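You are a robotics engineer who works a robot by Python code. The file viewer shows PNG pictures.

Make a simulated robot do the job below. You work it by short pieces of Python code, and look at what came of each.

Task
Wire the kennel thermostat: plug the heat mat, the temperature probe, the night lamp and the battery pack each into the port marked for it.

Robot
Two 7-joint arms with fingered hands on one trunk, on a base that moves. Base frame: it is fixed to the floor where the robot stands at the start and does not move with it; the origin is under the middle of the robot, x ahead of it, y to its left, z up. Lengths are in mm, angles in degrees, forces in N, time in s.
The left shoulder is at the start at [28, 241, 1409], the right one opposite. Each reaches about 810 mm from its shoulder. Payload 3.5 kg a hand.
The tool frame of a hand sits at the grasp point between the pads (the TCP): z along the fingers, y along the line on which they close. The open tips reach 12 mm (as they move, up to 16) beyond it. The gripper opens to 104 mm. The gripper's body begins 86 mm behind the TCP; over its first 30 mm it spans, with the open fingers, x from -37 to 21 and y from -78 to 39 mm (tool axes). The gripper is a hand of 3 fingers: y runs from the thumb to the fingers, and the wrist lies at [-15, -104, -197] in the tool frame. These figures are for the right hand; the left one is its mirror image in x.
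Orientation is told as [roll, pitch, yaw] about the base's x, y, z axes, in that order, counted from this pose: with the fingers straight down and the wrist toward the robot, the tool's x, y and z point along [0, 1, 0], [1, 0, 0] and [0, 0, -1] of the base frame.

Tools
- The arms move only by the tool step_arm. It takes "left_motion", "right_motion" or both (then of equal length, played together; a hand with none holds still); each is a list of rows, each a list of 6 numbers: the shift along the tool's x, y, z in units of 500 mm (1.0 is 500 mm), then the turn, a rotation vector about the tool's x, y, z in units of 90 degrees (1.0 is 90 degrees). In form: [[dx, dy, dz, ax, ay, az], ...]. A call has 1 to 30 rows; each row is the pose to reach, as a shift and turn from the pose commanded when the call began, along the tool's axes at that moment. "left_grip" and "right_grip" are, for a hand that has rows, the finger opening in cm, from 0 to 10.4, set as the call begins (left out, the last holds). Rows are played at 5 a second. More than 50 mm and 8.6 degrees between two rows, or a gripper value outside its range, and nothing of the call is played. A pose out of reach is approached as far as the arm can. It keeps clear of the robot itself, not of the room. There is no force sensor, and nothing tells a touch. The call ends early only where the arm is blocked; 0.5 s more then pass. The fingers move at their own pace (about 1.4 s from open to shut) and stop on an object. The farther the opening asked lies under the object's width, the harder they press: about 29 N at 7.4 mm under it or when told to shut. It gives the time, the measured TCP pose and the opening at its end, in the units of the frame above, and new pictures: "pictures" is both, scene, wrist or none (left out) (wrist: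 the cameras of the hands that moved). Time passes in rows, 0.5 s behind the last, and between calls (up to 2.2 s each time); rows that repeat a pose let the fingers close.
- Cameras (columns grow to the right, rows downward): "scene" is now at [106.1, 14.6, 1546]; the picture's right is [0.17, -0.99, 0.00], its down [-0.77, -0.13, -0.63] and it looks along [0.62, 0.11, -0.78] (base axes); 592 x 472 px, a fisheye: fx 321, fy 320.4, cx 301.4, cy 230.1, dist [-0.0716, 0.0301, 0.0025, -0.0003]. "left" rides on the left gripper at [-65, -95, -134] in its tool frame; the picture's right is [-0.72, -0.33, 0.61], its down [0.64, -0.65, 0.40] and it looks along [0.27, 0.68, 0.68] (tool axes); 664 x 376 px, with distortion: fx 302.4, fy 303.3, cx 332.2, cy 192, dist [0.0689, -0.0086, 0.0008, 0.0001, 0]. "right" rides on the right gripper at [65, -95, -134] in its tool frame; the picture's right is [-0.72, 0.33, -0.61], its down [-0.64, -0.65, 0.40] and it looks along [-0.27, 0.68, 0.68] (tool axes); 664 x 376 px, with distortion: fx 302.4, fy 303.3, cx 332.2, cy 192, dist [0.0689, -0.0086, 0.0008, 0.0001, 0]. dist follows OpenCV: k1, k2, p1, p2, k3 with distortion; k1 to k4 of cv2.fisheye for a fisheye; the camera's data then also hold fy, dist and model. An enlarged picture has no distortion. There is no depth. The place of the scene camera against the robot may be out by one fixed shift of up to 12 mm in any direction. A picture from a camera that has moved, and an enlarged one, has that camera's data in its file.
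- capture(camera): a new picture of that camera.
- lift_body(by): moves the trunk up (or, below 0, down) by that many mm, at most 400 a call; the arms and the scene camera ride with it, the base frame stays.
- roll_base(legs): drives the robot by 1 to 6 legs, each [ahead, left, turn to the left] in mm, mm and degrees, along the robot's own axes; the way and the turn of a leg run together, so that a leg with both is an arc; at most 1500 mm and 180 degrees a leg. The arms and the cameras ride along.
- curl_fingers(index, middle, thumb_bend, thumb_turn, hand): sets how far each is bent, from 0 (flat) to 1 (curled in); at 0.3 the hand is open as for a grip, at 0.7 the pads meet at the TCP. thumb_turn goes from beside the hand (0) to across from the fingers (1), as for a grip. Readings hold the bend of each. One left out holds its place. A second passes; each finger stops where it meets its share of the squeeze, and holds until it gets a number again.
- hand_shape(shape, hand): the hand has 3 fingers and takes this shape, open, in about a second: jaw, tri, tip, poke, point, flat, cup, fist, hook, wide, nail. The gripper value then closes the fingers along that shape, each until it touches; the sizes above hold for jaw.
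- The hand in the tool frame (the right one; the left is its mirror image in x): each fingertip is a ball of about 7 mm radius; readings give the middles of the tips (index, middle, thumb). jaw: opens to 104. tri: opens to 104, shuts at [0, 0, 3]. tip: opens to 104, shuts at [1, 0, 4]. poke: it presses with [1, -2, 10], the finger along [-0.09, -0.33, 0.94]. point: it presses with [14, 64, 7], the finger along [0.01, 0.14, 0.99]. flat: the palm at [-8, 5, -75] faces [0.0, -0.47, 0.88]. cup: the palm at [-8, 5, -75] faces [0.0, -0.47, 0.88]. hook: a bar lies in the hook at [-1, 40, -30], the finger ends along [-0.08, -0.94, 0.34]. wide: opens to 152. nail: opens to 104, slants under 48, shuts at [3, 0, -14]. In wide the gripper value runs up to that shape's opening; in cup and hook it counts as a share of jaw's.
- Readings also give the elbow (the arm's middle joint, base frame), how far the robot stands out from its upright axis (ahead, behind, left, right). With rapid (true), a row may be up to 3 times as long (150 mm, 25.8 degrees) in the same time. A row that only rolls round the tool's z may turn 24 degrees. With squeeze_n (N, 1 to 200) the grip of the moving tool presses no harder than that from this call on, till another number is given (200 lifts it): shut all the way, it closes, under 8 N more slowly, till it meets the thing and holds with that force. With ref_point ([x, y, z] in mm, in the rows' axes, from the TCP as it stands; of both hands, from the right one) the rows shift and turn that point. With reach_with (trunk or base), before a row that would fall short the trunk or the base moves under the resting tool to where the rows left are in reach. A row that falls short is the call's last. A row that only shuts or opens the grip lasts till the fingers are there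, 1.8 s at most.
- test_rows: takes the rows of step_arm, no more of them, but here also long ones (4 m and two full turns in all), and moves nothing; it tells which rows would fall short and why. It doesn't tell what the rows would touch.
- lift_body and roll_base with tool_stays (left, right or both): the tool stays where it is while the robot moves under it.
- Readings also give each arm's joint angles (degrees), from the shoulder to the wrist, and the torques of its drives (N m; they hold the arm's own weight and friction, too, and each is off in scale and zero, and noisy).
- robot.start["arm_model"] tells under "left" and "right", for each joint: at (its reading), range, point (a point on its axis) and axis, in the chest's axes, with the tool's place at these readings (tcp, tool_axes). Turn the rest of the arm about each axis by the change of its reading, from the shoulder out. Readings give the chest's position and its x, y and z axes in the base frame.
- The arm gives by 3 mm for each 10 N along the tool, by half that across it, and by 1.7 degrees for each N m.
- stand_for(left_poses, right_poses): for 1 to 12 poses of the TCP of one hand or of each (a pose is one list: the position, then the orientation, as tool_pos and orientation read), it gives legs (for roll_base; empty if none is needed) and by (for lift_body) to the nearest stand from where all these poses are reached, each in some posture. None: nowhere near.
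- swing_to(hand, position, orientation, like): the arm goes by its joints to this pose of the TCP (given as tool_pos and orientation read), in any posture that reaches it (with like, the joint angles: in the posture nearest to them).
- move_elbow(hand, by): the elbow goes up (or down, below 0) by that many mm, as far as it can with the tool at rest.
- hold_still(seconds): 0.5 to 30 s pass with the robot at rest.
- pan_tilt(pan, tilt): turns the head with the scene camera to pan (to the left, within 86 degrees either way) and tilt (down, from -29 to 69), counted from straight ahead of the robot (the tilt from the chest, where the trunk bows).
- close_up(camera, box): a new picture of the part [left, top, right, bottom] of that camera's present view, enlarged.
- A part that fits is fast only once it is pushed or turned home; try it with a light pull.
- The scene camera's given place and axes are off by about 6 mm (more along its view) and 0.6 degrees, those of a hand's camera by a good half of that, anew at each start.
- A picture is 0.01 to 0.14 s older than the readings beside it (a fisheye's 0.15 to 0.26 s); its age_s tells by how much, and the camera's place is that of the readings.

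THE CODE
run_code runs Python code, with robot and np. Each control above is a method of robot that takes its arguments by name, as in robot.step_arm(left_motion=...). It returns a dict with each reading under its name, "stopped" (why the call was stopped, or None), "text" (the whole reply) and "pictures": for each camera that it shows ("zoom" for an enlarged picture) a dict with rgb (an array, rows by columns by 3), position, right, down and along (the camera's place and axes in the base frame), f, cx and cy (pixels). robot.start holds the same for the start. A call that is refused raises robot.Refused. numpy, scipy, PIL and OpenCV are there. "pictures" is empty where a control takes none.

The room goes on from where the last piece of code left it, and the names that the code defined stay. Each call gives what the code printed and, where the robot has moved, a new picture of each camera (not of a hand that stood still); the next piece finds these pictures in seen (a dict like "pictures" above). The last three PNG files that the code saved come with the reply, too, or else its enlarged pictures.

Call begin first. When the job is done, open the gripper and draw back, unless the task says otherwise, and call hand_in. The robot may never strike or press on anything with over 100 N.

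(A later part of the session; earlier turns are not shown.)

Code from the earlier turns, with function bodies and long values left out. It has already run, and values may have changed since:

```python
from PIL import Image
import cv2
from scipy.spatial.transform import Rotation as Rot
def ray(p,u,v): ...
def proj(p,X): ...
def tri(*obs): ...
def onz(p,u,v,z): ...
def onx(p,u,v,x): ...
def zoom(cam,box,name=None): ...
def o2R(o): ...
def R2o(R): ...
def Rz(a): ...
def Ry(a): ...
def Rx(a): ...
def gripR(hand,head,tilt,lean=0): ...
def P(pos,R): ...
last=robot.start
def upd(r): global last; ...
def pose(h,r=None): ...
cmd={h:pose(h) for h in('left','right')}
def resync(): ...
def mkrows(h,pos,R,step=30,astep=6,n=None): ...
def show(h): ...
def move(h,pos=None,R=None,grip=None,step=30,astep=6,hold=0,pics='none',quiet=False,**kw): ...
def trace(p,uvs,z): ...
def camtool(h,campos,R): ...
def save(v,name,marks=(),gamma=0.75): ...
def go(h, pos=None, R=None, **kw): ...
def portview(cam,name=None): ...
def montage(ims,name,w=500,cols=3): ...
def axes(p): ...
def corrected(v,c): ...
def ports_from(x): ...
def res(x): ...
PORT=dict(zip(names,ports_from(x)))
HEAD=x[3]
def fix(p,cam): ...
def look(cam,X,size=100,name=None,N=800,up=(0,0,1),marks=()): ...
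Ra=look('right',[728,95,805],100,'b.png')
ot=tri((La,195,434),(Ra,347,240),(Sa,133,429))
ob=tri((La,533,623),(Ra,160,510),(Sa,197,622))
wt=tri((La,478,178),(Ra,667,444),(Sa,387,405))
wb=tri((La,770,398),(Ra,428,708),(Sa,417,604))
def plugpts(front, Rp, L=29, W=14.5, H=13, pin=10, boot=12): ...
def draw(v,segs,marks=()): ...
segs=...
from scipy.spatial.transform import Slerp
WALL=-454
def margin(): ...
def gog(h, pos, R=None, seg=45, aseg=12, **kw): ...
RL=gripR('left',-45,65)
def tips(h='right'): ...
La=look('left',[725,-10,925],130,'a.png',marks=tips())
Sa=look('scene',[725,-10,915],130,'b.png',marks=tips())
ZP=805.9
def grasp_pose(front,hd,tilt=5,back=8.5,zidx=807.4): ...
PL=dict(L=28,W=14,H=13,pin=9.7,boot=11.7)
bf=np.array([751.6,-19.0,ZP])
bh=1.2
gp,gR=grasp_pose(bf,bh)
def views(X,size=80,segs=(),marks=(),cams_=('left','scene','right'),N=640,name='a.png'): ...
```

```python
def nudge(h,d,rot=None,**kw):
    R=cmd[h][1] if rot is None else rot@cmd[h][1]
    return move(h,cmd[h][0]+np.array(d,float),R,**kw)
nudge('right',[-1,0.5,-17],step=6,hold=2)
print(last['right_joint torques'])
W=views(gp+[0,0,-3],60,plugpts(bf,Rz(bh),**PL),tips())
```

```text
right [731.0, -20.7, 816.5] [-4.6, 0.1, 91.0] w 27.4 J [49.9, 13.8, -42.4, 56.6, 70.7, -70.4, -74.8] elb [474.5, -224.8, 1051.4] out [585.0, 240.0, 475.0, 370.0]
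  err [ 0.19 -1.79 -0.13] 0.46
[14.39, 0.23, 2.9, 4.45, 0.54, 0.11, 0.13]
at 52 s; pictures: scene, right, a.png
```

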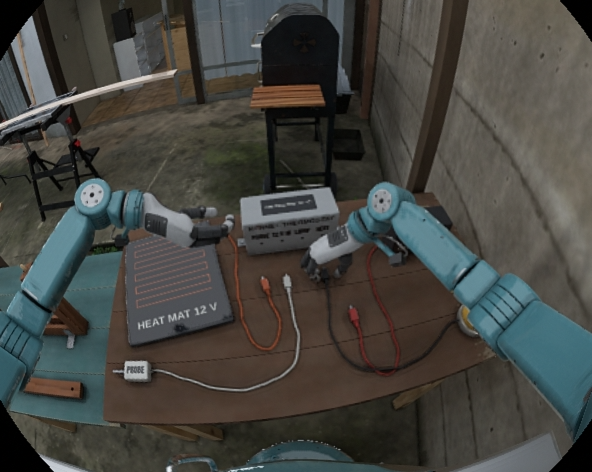

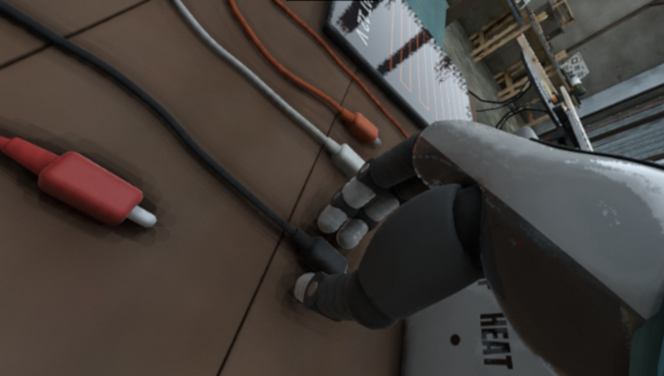

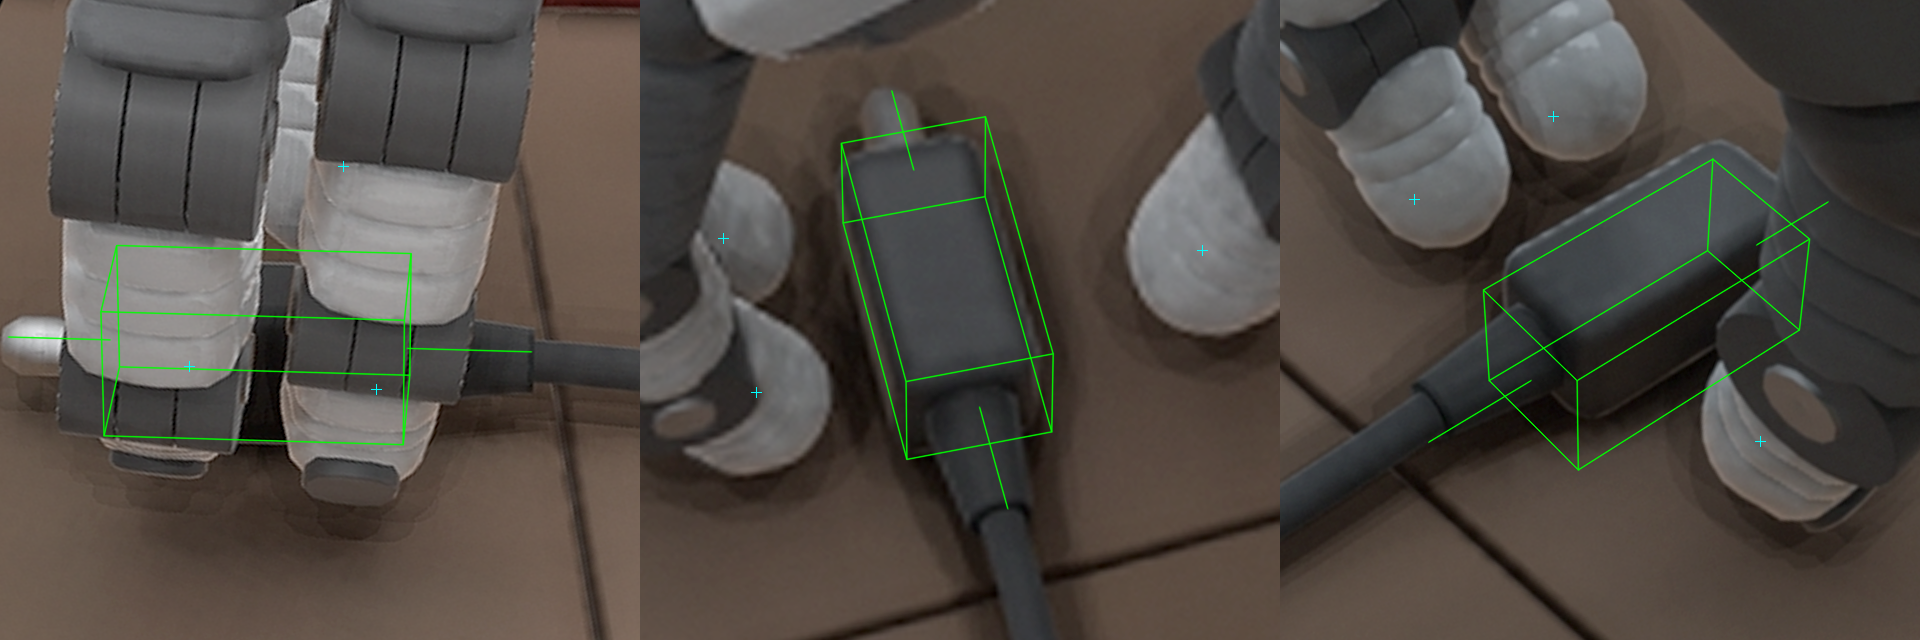

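```python
def st(h='right'):
    p,R=pose(h);print('pos',p,'err',p-cmd[h][0],'ori',last[h+'_orientation'],'tq',last[h+'_joint torques'],'w',last[h+'_grip_width'])
nudge('right',[0,2.2,0],hold=1,quiet=True);st()
for i in range(3):
    nudge('right',[0,0,-1.5],hold=1,quiet=True);st()
W=views(gp+[0,0,-3],60,plugpts(bf,Rz(bh),**PL),tips())
```

```text
pos [730.1 -17.8 815.7] err [-0.71 -1.09 -0.93] ori [-4.7, 0.1, 91.0] tq [13.49, 0.24, 2.75, 4.36, 0.48, 0.16, 0.15] w 27.4
pos [730.1 -16.9 815.5] err [-0.71 -0.19  0.37] ori [-4.7, 0.1, 91.0] tq [13.6, -0.29, 2.87, 4.09, 0.58, 0.17, 0.08] w 27.4
pos [730.7 -16.9 814.4] err [-0.11 -0.19  0.77] ori [-4.7, 0.1, 91.0] tq [13.54, -0.33, 2.93, 4.05, 0.57, 0.17, 0.07] w 27.4
pos [729.9 -16.9 812.8] err [-0.91 -0.19  0.67] ori [-4.7, 0.0, 91.0] tq [12.7, 0.13, 2.57, 3.33, 0.32, 0.08, 0.03] w 27.8
at 54 s; pictures: scene, right, a.png
```

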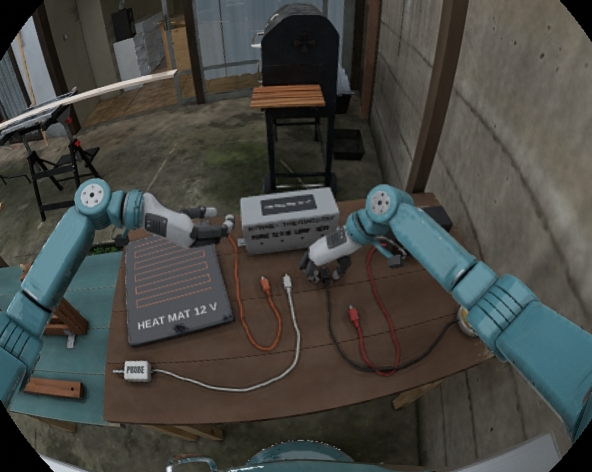

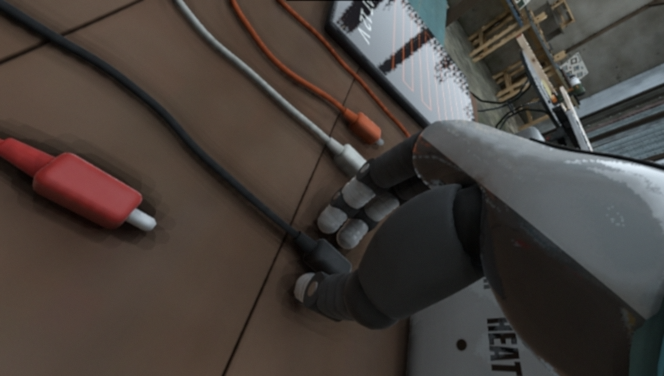

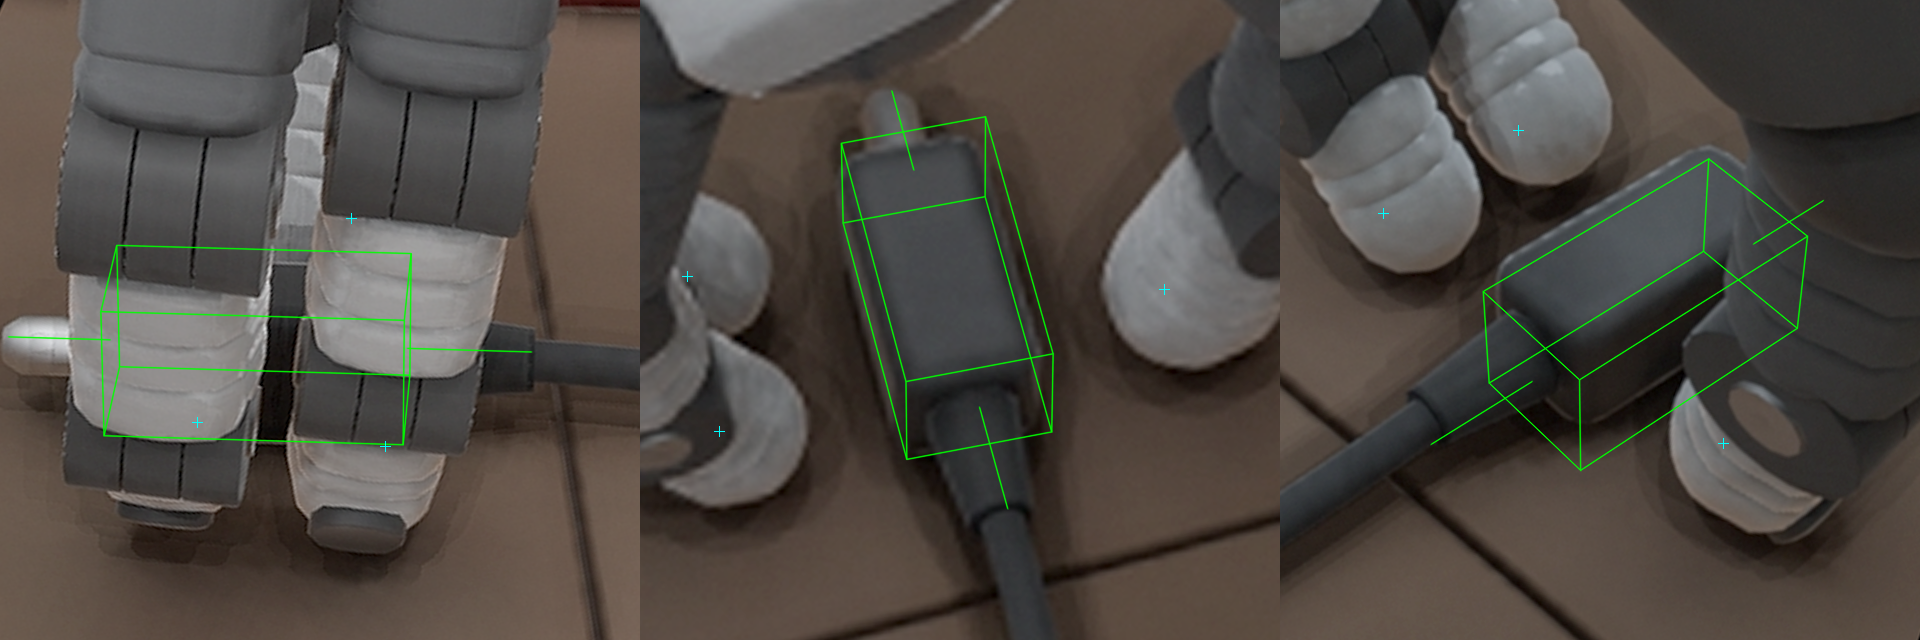

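```python
nudge('right',[0,0,1.0],hold=1,quiet=True);st()
nudge('right',[0,0,0],grip=1.6,hold=3,quiet=True);st()
nudge('right',[0,0,0],grip=0.0,hold=5,quiet=True);st()
print(last['right_fingertips'],last['right_bend'])
W=views(gp+[0,0,-3],60,plugpts(bf,Rz(bh),**PL),tips())
```

```text
pos [730.  -17.1 813.7] err [-0.81 -0.39  0.57] ori [-4.7, 0.1, 91.0] tq [13.41, -0.04, 2.87, 3.84, 0.54, 0.2, 0.06] w 27.4
pos [729.9 -17.  813.5] err [-0.91 -0.29  0.37] ori [-4.7, 0.1, 91.0] tq [13.97, 0.24, 2.81, 4.19, 0.57, 0.11, 0.1] w 16.5
pos [730.  -17.  813.5] err [-0.81 -0.29  0.37] ori [-4.7, 0.1, 91.0] tq [13.7, 0.24, 2.77, 4.19, 0.58, 0.08, 0.1] w 7.1
[[8.3, 10.9, 3.6], [-9.9, 10.4, 3.7], [1.2, -11.7, 2.9]] [0.67, 0.67, 0.66, 1.0]
at 58 s; pictures: scene, right, a.png
```

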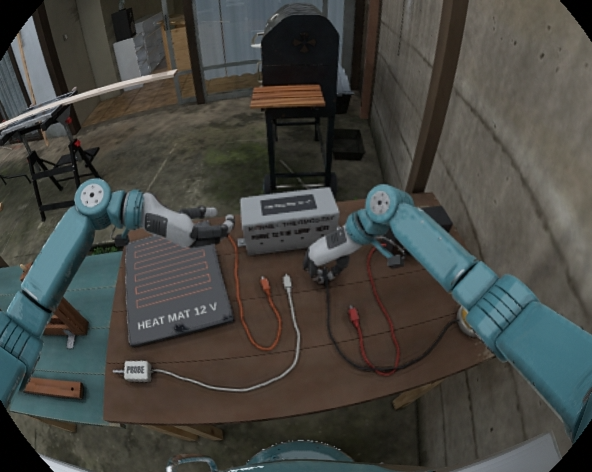

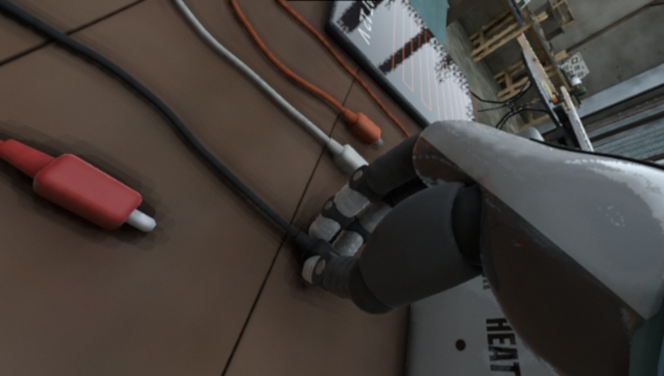

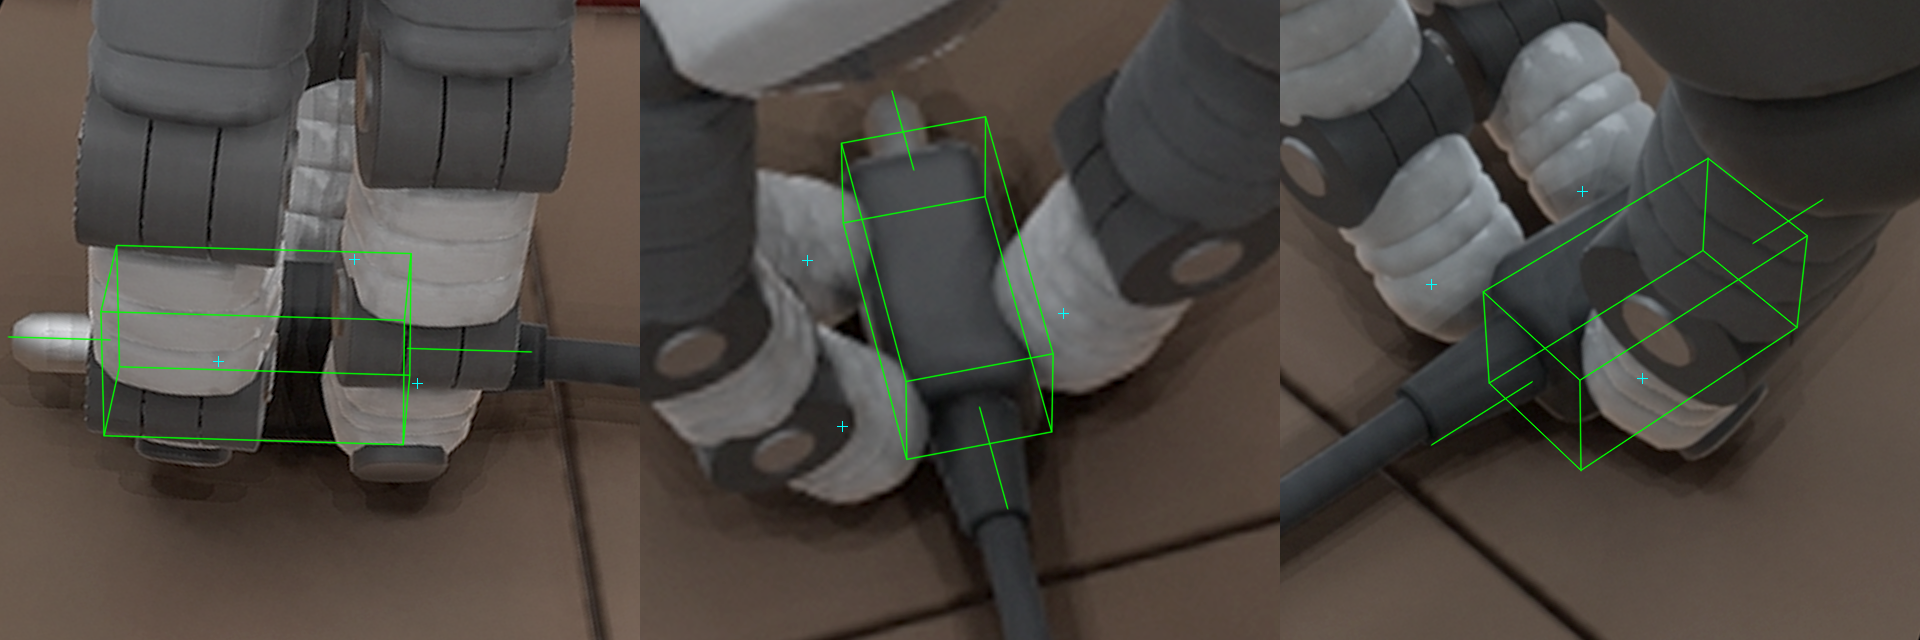

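```python
p,R=pose('right');Fh=R.T@(bf+[-1,0,0]-p);Rh=R.T@Rz(bh)
def heldsegs():
    p,R=pose('right');return plugpts(p+R@Fh,R@Rh,**PL)
nudge('right',[0,0,30],step=8,quiet=True);st()
gog('right',[735,-100,843],gripR('right',-5,5),step=15)
move('right',hold=2,quiet=True);st()
W=views(cmd['right'][0]+[3,0,-3],70,heldsegs(),tips())
```

```text
pos [730.4 -16.6 843.3] err [-0.41  0.11  0.17] ori [-4.7, 0.1, 91.0] tq [13.61, -0.29, 3.16, 3.98, 0.58, 0.22, 0.07] w 7.0
right [735.3, -100.3, 842.2] [-5.3, -0.2, 85.6] w 7.2 J [47.1, 24.5, -36.9, 65.4, 73.6, -73.5, -72.8] elb [452.9, -277.0, 1053.1] out [580.0, 240.0, 475.0, 424.0]
  err [ 0.3 -0.3 -0.8] 0.7
  wall margin 100
pos [ 735.2 -100.1  842.2] err [ 0.2 -0.1 -0.8] ori [-5.3, -0.2, 85.6] tq [13.74, 1.78, 3.44, 4.03, 0.58, 0.13, 0.1] w 7.2
at 62 s; pictures: scene, right, a.png
```

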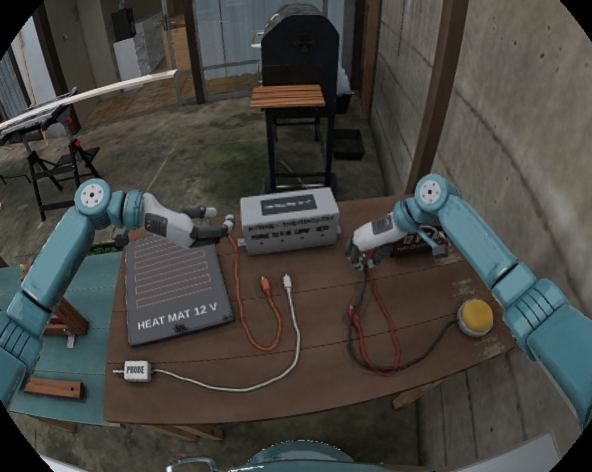

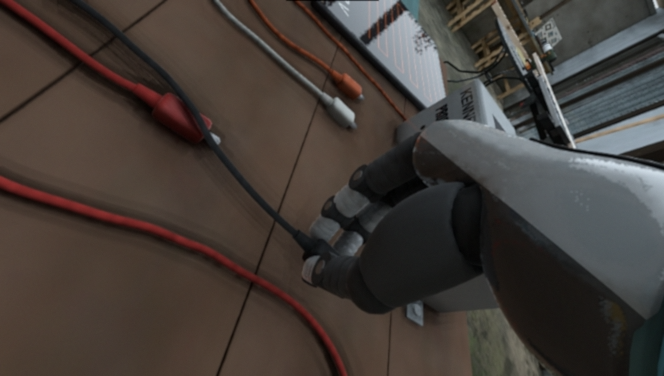

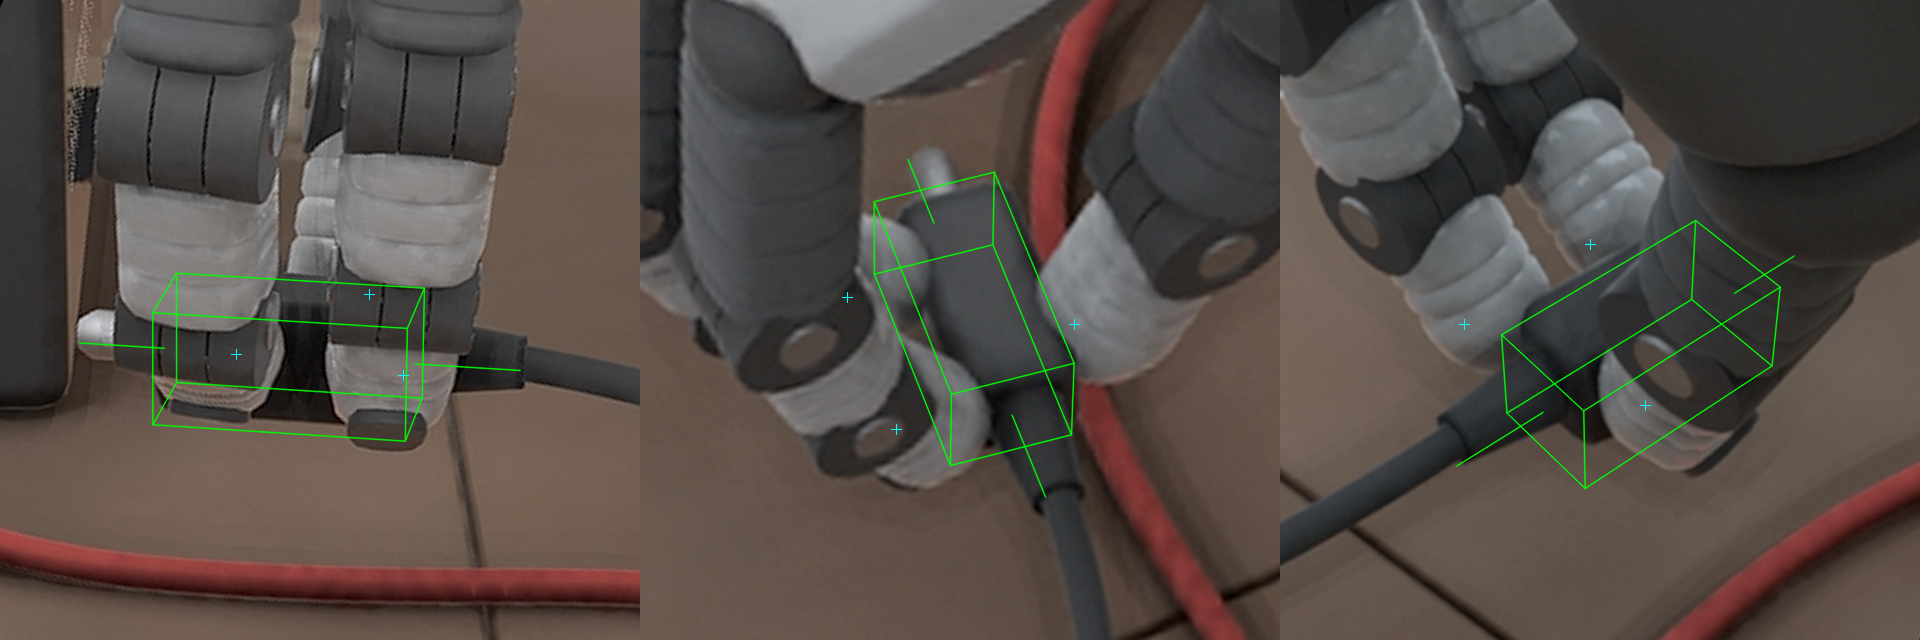

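```python
nudge('right',[0,8,-20],step=8,quiet=True);st()
nudge('right',[0,0,-8.5],step=4,hold=1,quiet=True);st()
nudge('right',[0,0,0],grip=2.8,hold=4,quiet=True);st()
nudge('right',[0,0,50],step=12,quiet=True);st()
of=np.array([694.74,104.02,ZP])+Rz(16.65)[:,0]*39.7;oh=16.65
gp,gR=grasp_pose(of,oh,tilt=8);print(of,gp)
go('left',camtool('left',[665,400,990],gripR('left',-35,65)),gripR('left',-35,65))
gog('right',gp+[0,0,55],gR,grip=2.8)
Sa=look('scene',[700,-20,805],330,'b.png')
```

```text
pos [735.8 -92.4 822.8] err [ 0.8 -0.4 -0.2] ori [-5.2, -0.2, 85.5] tq [13.22, 1.45, 3.28, 3.92, 0.53, 0.2, 0.06] w 7.2
pos [735.  -92.6 815.6] err [ 0.  -0.6  1.1] ori [-5.3, -0.2, 85.6] tq [13.27, 1.67, 3.1, 4.3, 0.57, 0.1, 0.11] w 7.2
pos [735.  -92.5 815.9] err [ 0.  -0.5  1.4] ori [-5.3, -0.2, 85.6] tq [13.5, 1.83, 3.15, 4.08, 0.56, 0.12, 0.1] w 26.4
pos [736.7 -94.6 864.9] err [ 1.7 -2.6  0.4] ori [-5.3, -0.2, 85.6] tq [13.91, 1.61, 3.4, 3.74, 0.58, 0.12, 0.1] w 26.4
[732.78 115.4  805.9 ] [713.68 109.68 811.93]
left [733.1, 237.6, 991.8] [65.3, 0.2, -125.1] w 29.7 J [35.8, 43.4, -29.9, 91.2, 111.3, -59.0, -140.5] elb [383.3, 507.7, 1063.7] out [582.0, 240.0, 513.0, 426.0]
  err [ 0.61  0.83 -0.48] 0.37
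right [713.4, 111.1, 866.5] [-7.7, -0.1, 106.3] w 26.4 J [56.7, -0.8, -47.1, 52.6, 68.0, -74.5, -76.6] elb [497.6, -142.7, 1074.8] out [587.0, 240.0, 513.0, 305.0]
  err [-0.28  1.42 -0.43] 0.47
  wall margin 220
at 73 s; pictures: scene, right, left, b.png
```

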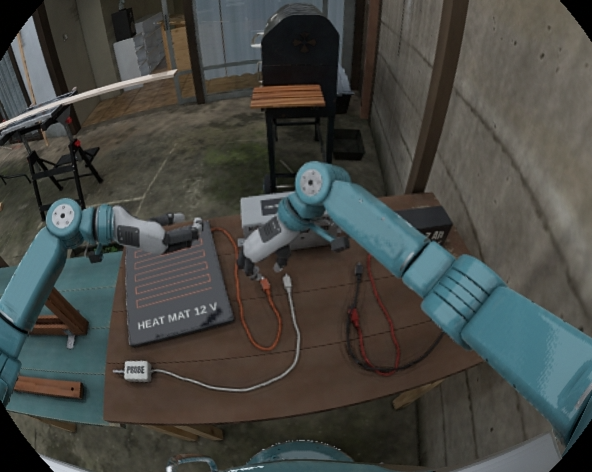

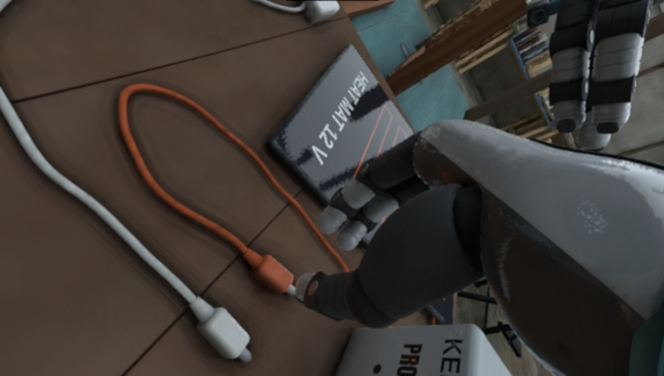

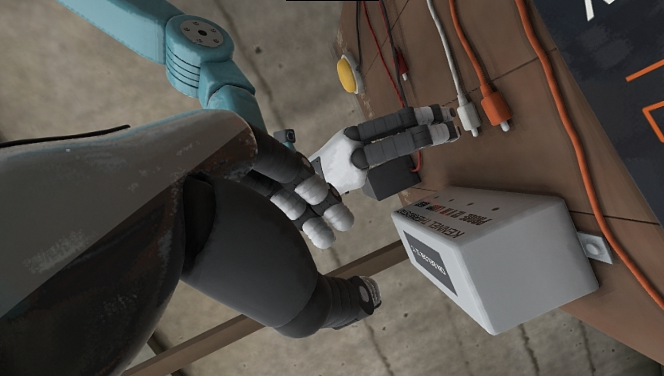

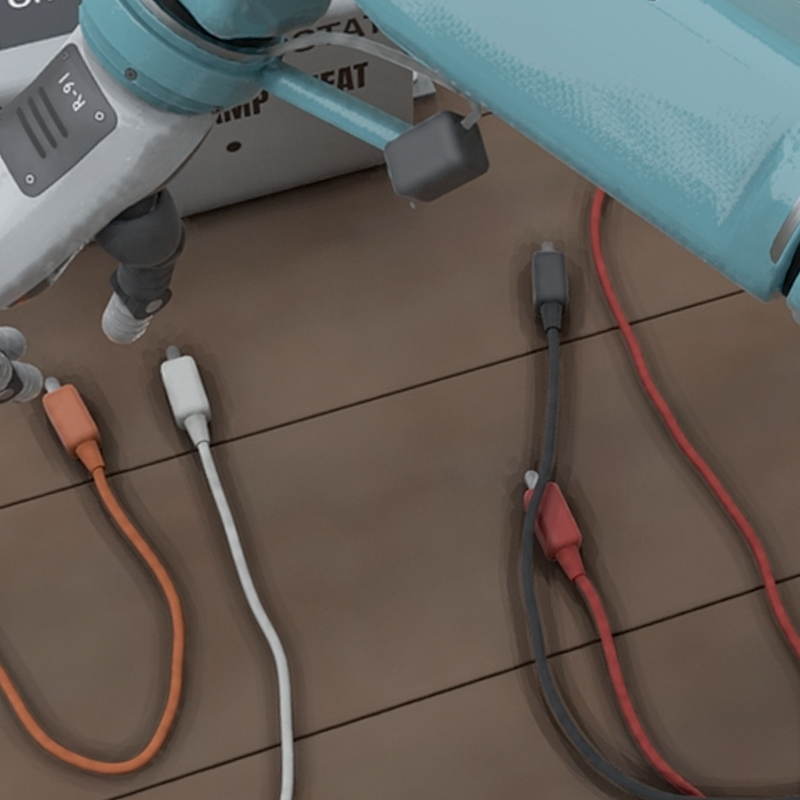

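```python
def gpose(front,hd,back=21.3,side=2.2,z=813.8):
    p=np.array(front,float)+Rz(hd)@np.array([-back,side,0]);p[2]=z;return p
gp=gpose(of,oh)
go('right',gp+[0,0,5],gR,step=10,hold=2);st()
W=views(gp+[0,0,-5],60,plugpts(of,Rz(oh),**PL),tips())
```

```text
right [709.9, 112.0, 818.8] [-8.1, 0.1, 106.9] w 26.4 J [56.8, -2.5, -52.9, 42.4, 73.2, -66.7, -84.2] elb [494.1, -133.2, 1072.4] out [582.0, 240.0, 513.0, 303.0]
  err [-1.84  0.6   0.  ] 0.29
pos [709.9 112.  818.8] err [-1.84  0.6   0.  ] ori [-8.1, 0.1, 106.9] tq [14.84, -2.92, 2.67, 3.85, 0.59, 0.11, 0.08] w 26.4
at 75 s; pictures: scene, right, a.png
```

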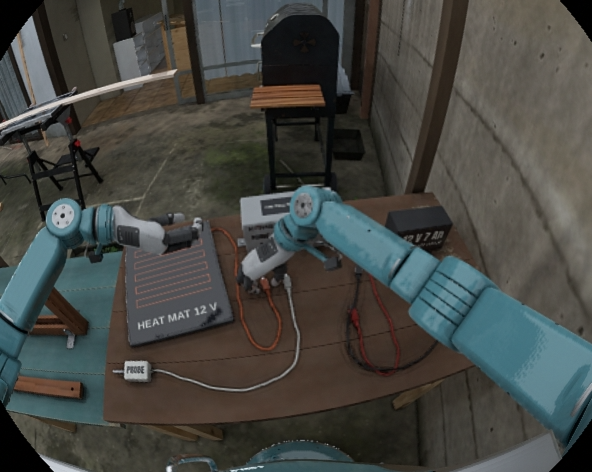

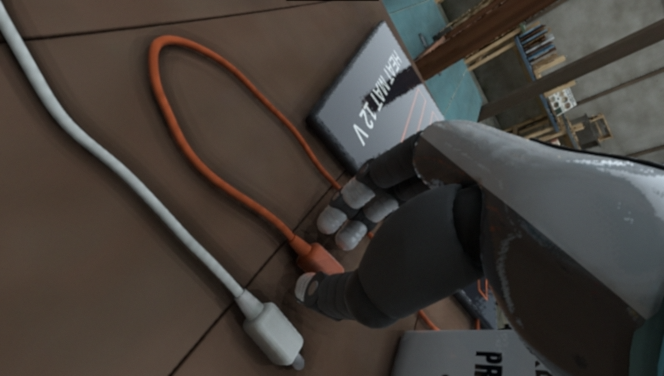

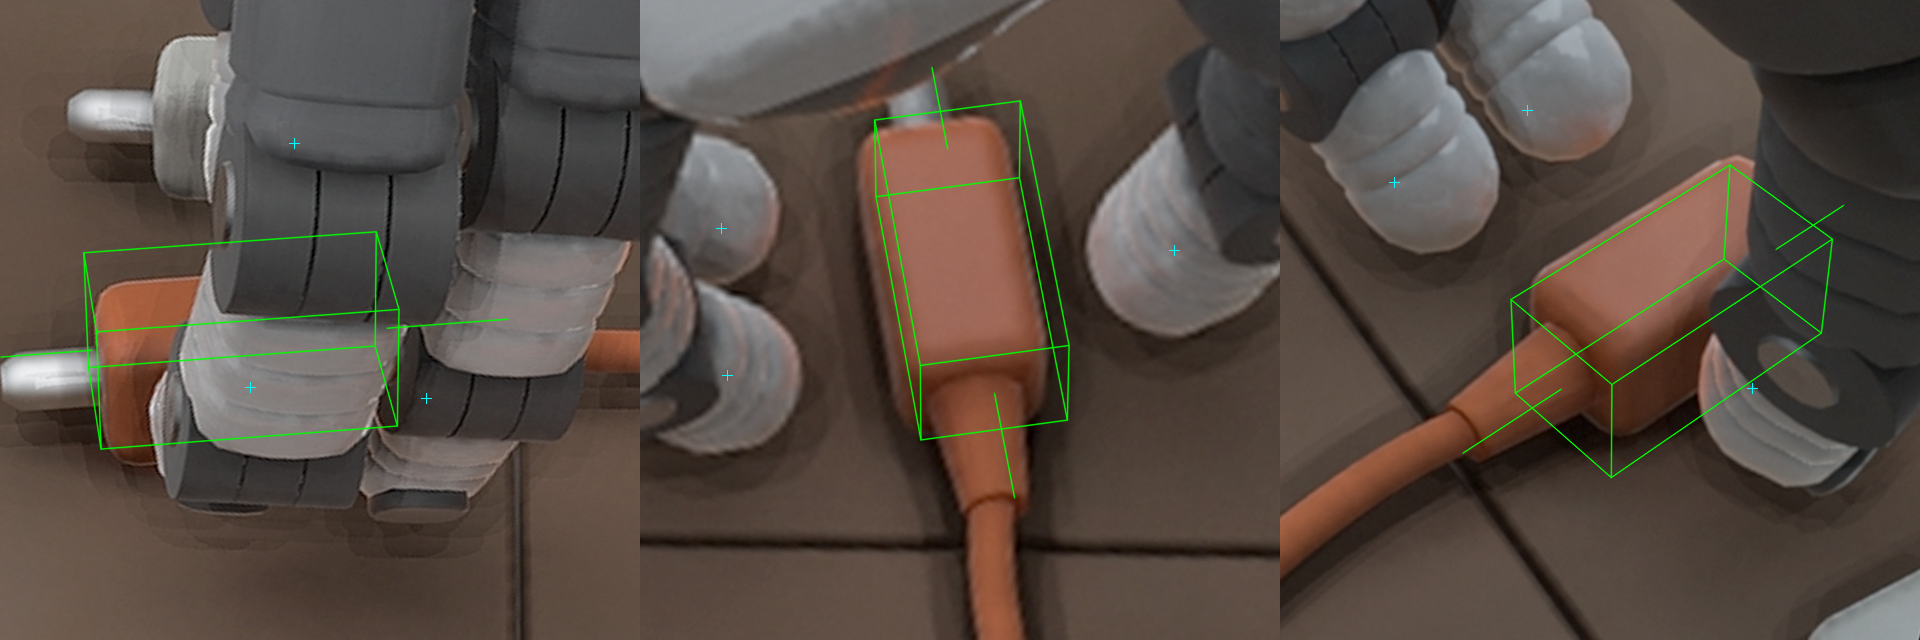

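```python
nudge('right',Rz(oh)@[0.8,-1.6,-3],hold=1,quiet=True);st()
nudge('right',[0,0,-1.5],hold=1,quiet=True);st()
nudge('right',[0,0,-1.0],hold=1,quiet=True);st()
```

```text
pos [713.6 110.6 814.7] err [ 0.64  0.5  -1.1 ] ori [-8.1, 0.2, 106.9] tq [14.81, -2.78, 2.63, 3.9, 0.52, 0.02, 0.12] w 26.4
pos [713.1 111.2 814.7] err [0.14 1.1  0.4 ] ori [-8.1, 0.2, 106.9] tq [14.28, -2.83, 2.74, 3.77, 0.6, 0.11, 0.07] w 26.4
pos [712.6 111.6 812.6] err [-0.36  1.5  -0.7 ] ori [-8.1, 0.2, 106.9] tq [14.48, -2.83, 2.82, 3.44, 0.65, 0.03, 0.06] w 26.4
at 76 s; pictures: scene, right
```

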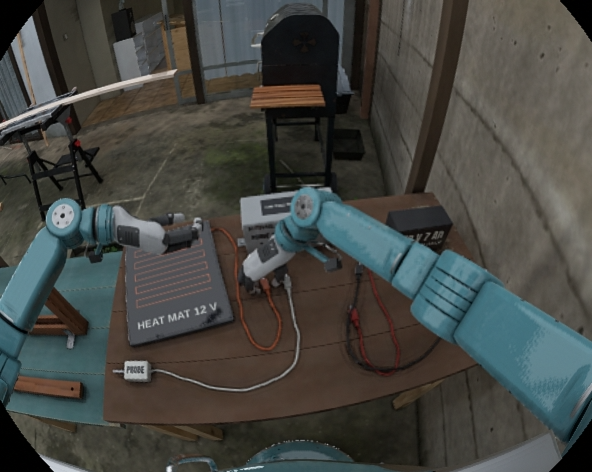

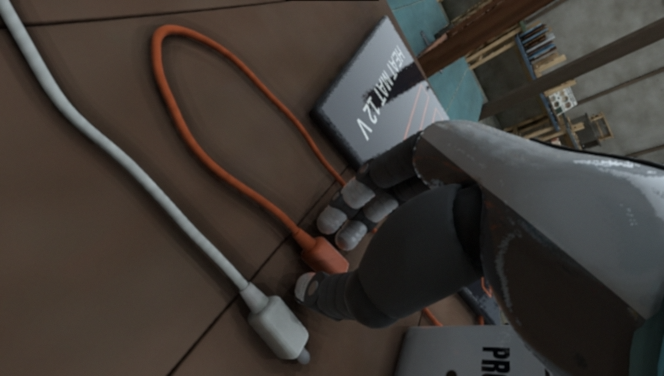

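```python
W=views(gp+[0,0,-5],60,plugpts(of,Rz(oh),**PL),tips())
```

```text
at 76 s; pictures: a.png
```

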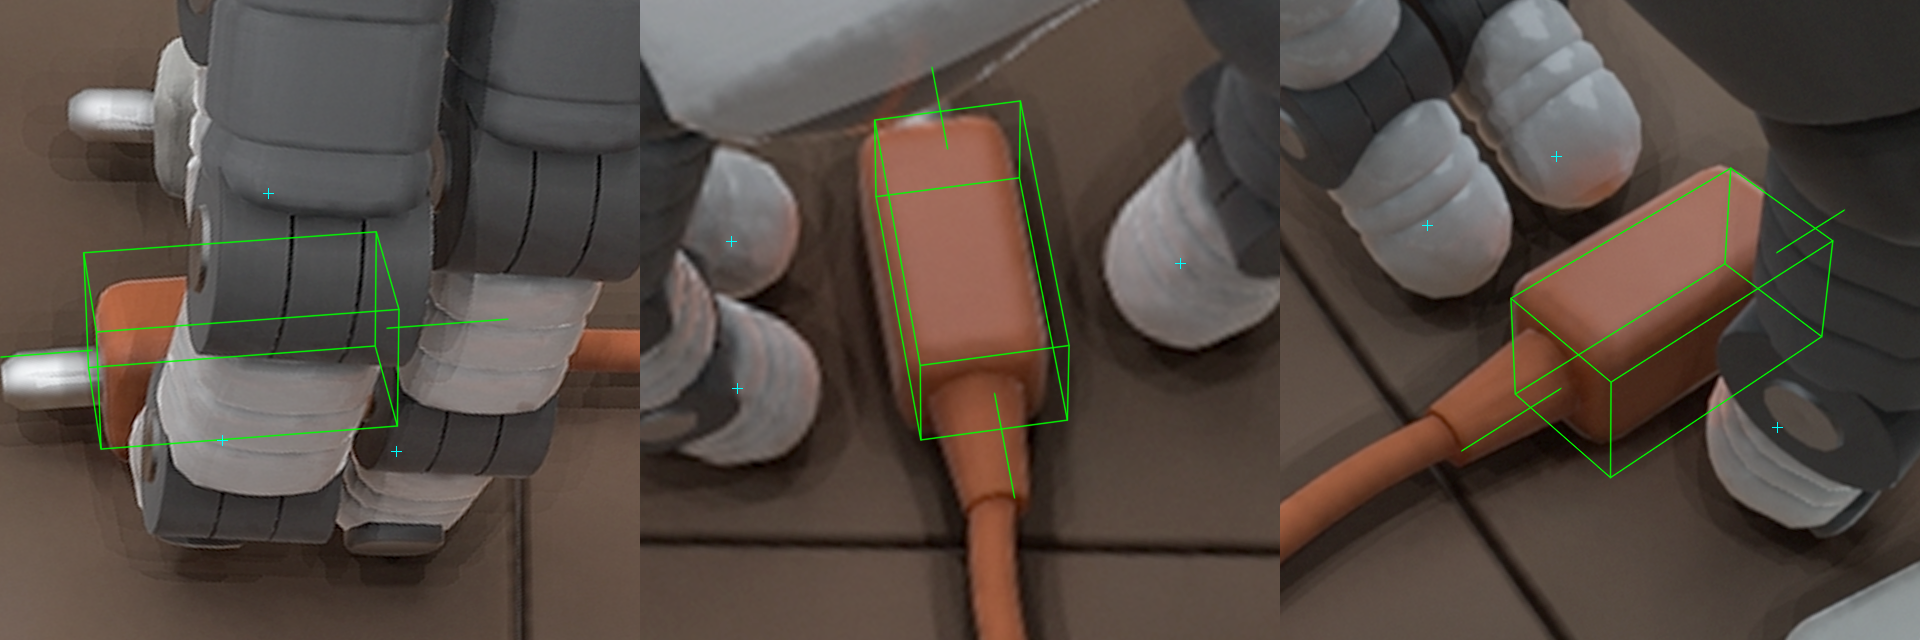

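```python
nudge('right',Rz(oh)@[-1.4,0,0.5],hold=1,quiet=True);st()
nudge('right',[0,0,0],grip=1.6,hold=3,quiet=True);st()
nudge('right',[0,0,0],grip=0.0,hold=5,quiet=True);st()
print(last['right_fingertips'],last['right_bend'])
p,R=pose('right');Fh=R.T@(of+[-1,0,0]-p);Rh=R.T@Rz(oh);print(Fh)
nudge('right',[0,0,35],step=8,hold=1,quiet=True);st()
W=views(cmd['right'][0]+[3,0,-5],70,heldsegs(),tips())
```

```text
pos [711.5 109.6 813.5] err [-0.12 -0.09 -0.3 ] ori [-8.1, 0.2, 106.9] tq [14.18, -2.28, 2.71, 3.44, 0.6, 0.06, 0.07] w 26.4
pos [711.6 109.6 813.5] err [-0.02 -0.09 -0.3 ] ori [-8.1, 0.2, 106.9] tq [14.45, -2.11, 2.7, 3.82, 0.54, 0.05, 0.11] w 13.9
pos [711.6 109.5 813.3] err [-0.02 -0.19 -0.5 ] ori [-8.1, 0.2, 106.9] tq [14.49, -2.57, 2.76, 3.82, 0.57, 0.08, 0.12] w 7.0
[[5.3, 10.9, 4.2], [-12.1, 9.3, 2.9], [0.3, -12.0, 1.8]] [0.67, 0.68, 0.66, 1.0]
[-19.77  -0.2   10.29]
pos [711.9 111.6 849.7] err [0.28 1.91 0.9 ] ori [-8.2, 0.1, 106.7] tq [14.94, -2.4, 3.35, 3.45, 0.56, 0.09, 0.11] w 6.9
at 81 s; pictures: scene, right, a.png
```

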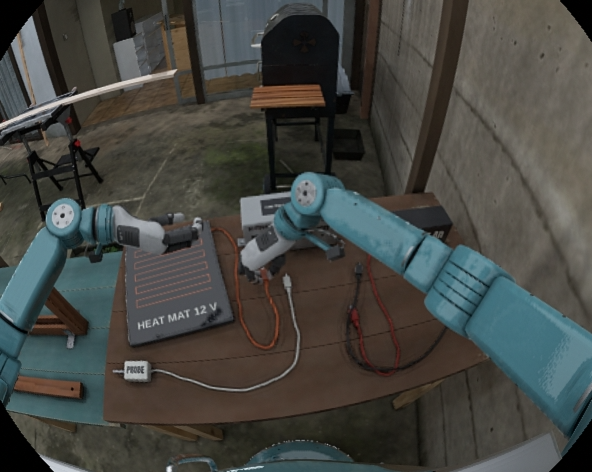

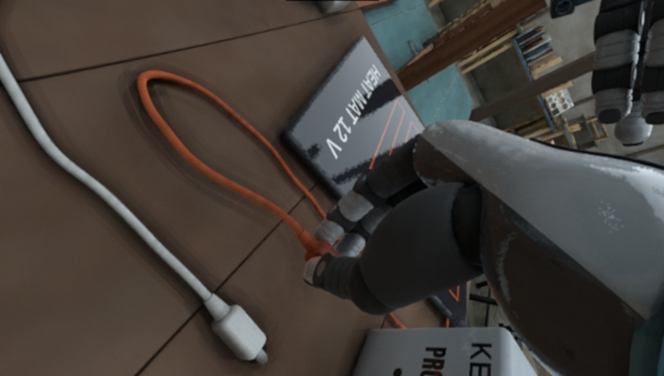

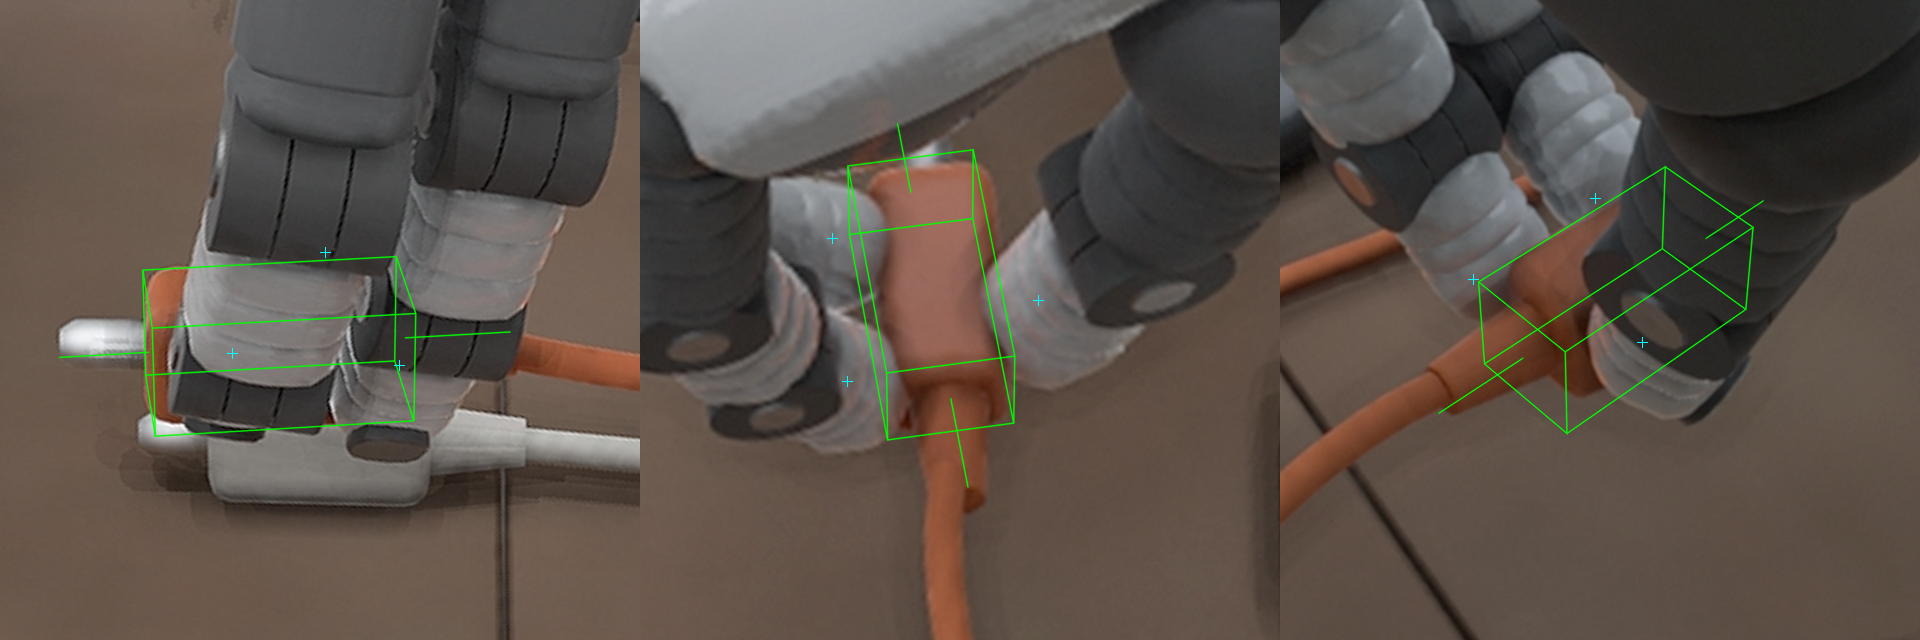

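```python
AX=Rz(HEAD)[:,0];LT=Rz(HEAD)[:,1];UP=np.array([0,0,1.])
def tool_for(port,gap,dz=0,Rp=None):
    Rp=Rz(HEAD) if Rp is None else Rp
    R=Rp@Rh.T;f=PORT[port]-AX*(gap+9.7)+UP*dz
    return f-R@Fh,R
tp,tR=tool_for('heat',20);print(tp,R2o(tR))
nudge('right',[0,0,45],step=15,quiet=True)
gog('right',[735,-25,893],tR,step=15)
gog('right',tp,tR,step=12)
RL=gripR('left',-45,65)
go('left',camtool('left',[740,320,975],RL),RL)
upd(robot.hold_still(seconds=1));st()
W=views(PORT['heat']-AX*30,90,heldsegs(),[PORT['heat']])
```

```text
[774.9  -26.23 846.68] [-8.1   0.2  96.64]
right [733.6, -25.2, 891.1] [-7.7, -0.1, 96.4] w 7.0 J [58.2, 22.8, -53.2, 68.7, 82.2, -71.6, -69.7] elb [490.0, -267.2, 1090.3] out [589.0, 240.0, 513.0, 414.0]
  err [-1.4 -0.2 -1.9] 0.55
  wall margin 110
right [776.9, -26.5, 846.7] [-8.0, 0.0, 96.4] w 6.6 J [62.6, 11.3, -52.2, 39.7, 83.9, -69.0, -88.0] elb [510.7, -208.2, 1103.3] out [624.0, 240.0, 512.0, 352.0]
  err [ 2.   -0.27  0.02] 0.33
  wall margin 172
left [778.8, 148.7, 976.7] [65.1, -0.1, -134.9] w 29.7 J [50.6, 25.6, -38.4, 68.1, 109.0, -67.6, -148.9] elb [464.7, 424.1, 1066.0] out [624.0, 240.0, 430.0, 354.0]
  err [ 0.68  1.17 -0.58] 0.17
pos [776.9 -26.7 846.8] err [ 2.   -0.47  0.12] ori [-8.1, 0.1, 96.4] tq [15.77, -0.02, 2.92, 3.52, 0.6, 0.05, 0.11] w 6.6
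at 91 s; pictures: scene, right, left, a.png
```

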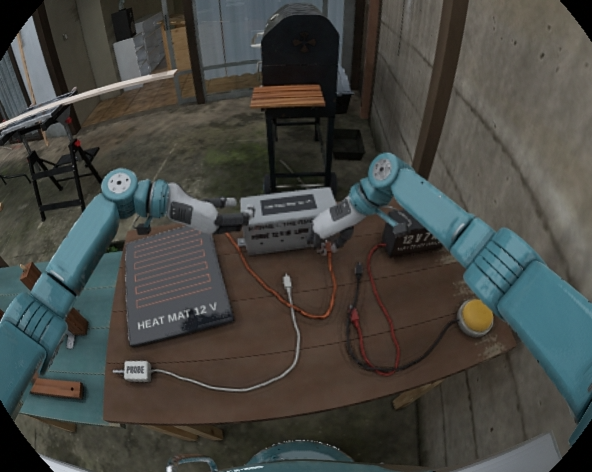

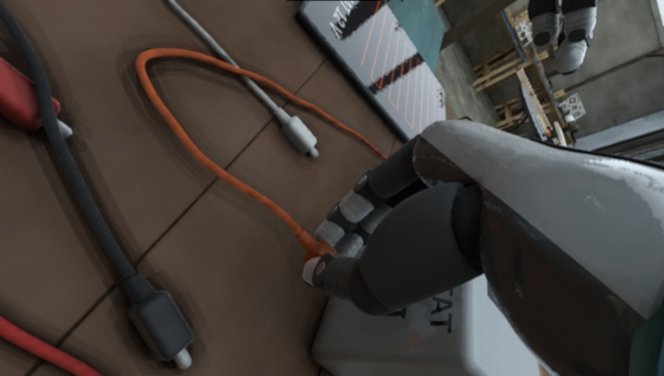

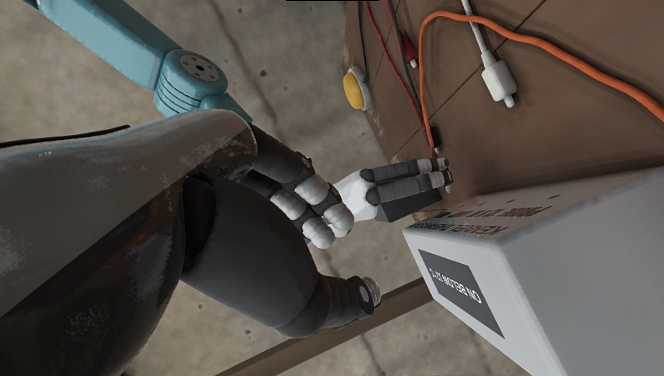

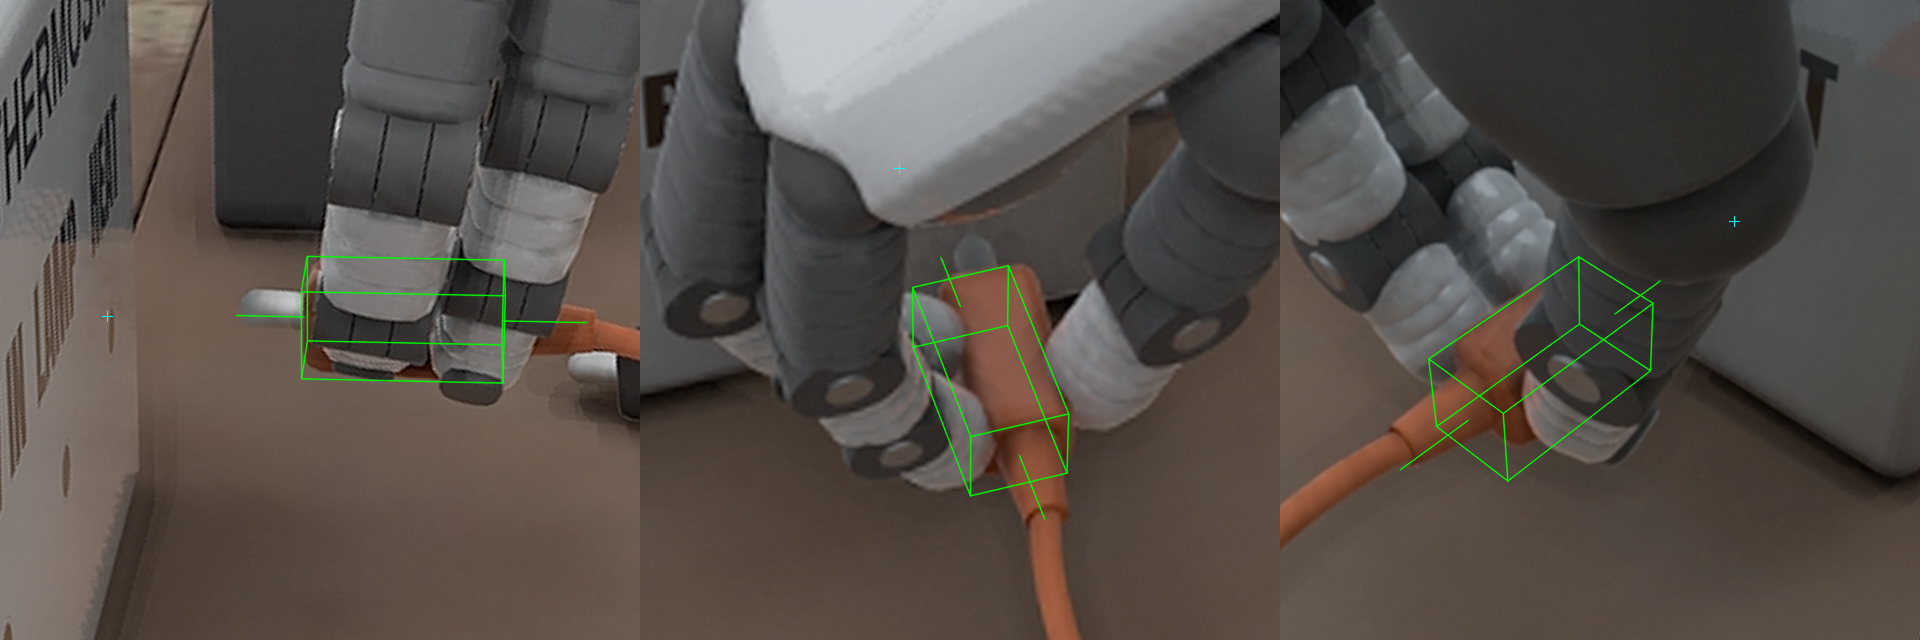

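```python
La=look('left',PORT['heat']-AX*35,85,'a.png',N=1000)
Sa=look('scene',PORT['heat']-AX*40,80,'b.png',N=1000)
Sb=look('scene',PORT['lamp'],200,'c.png',N=1000,marks=PORT.values())
```

```text
at 91 s; pictures: a.png, b.png, c.png
```

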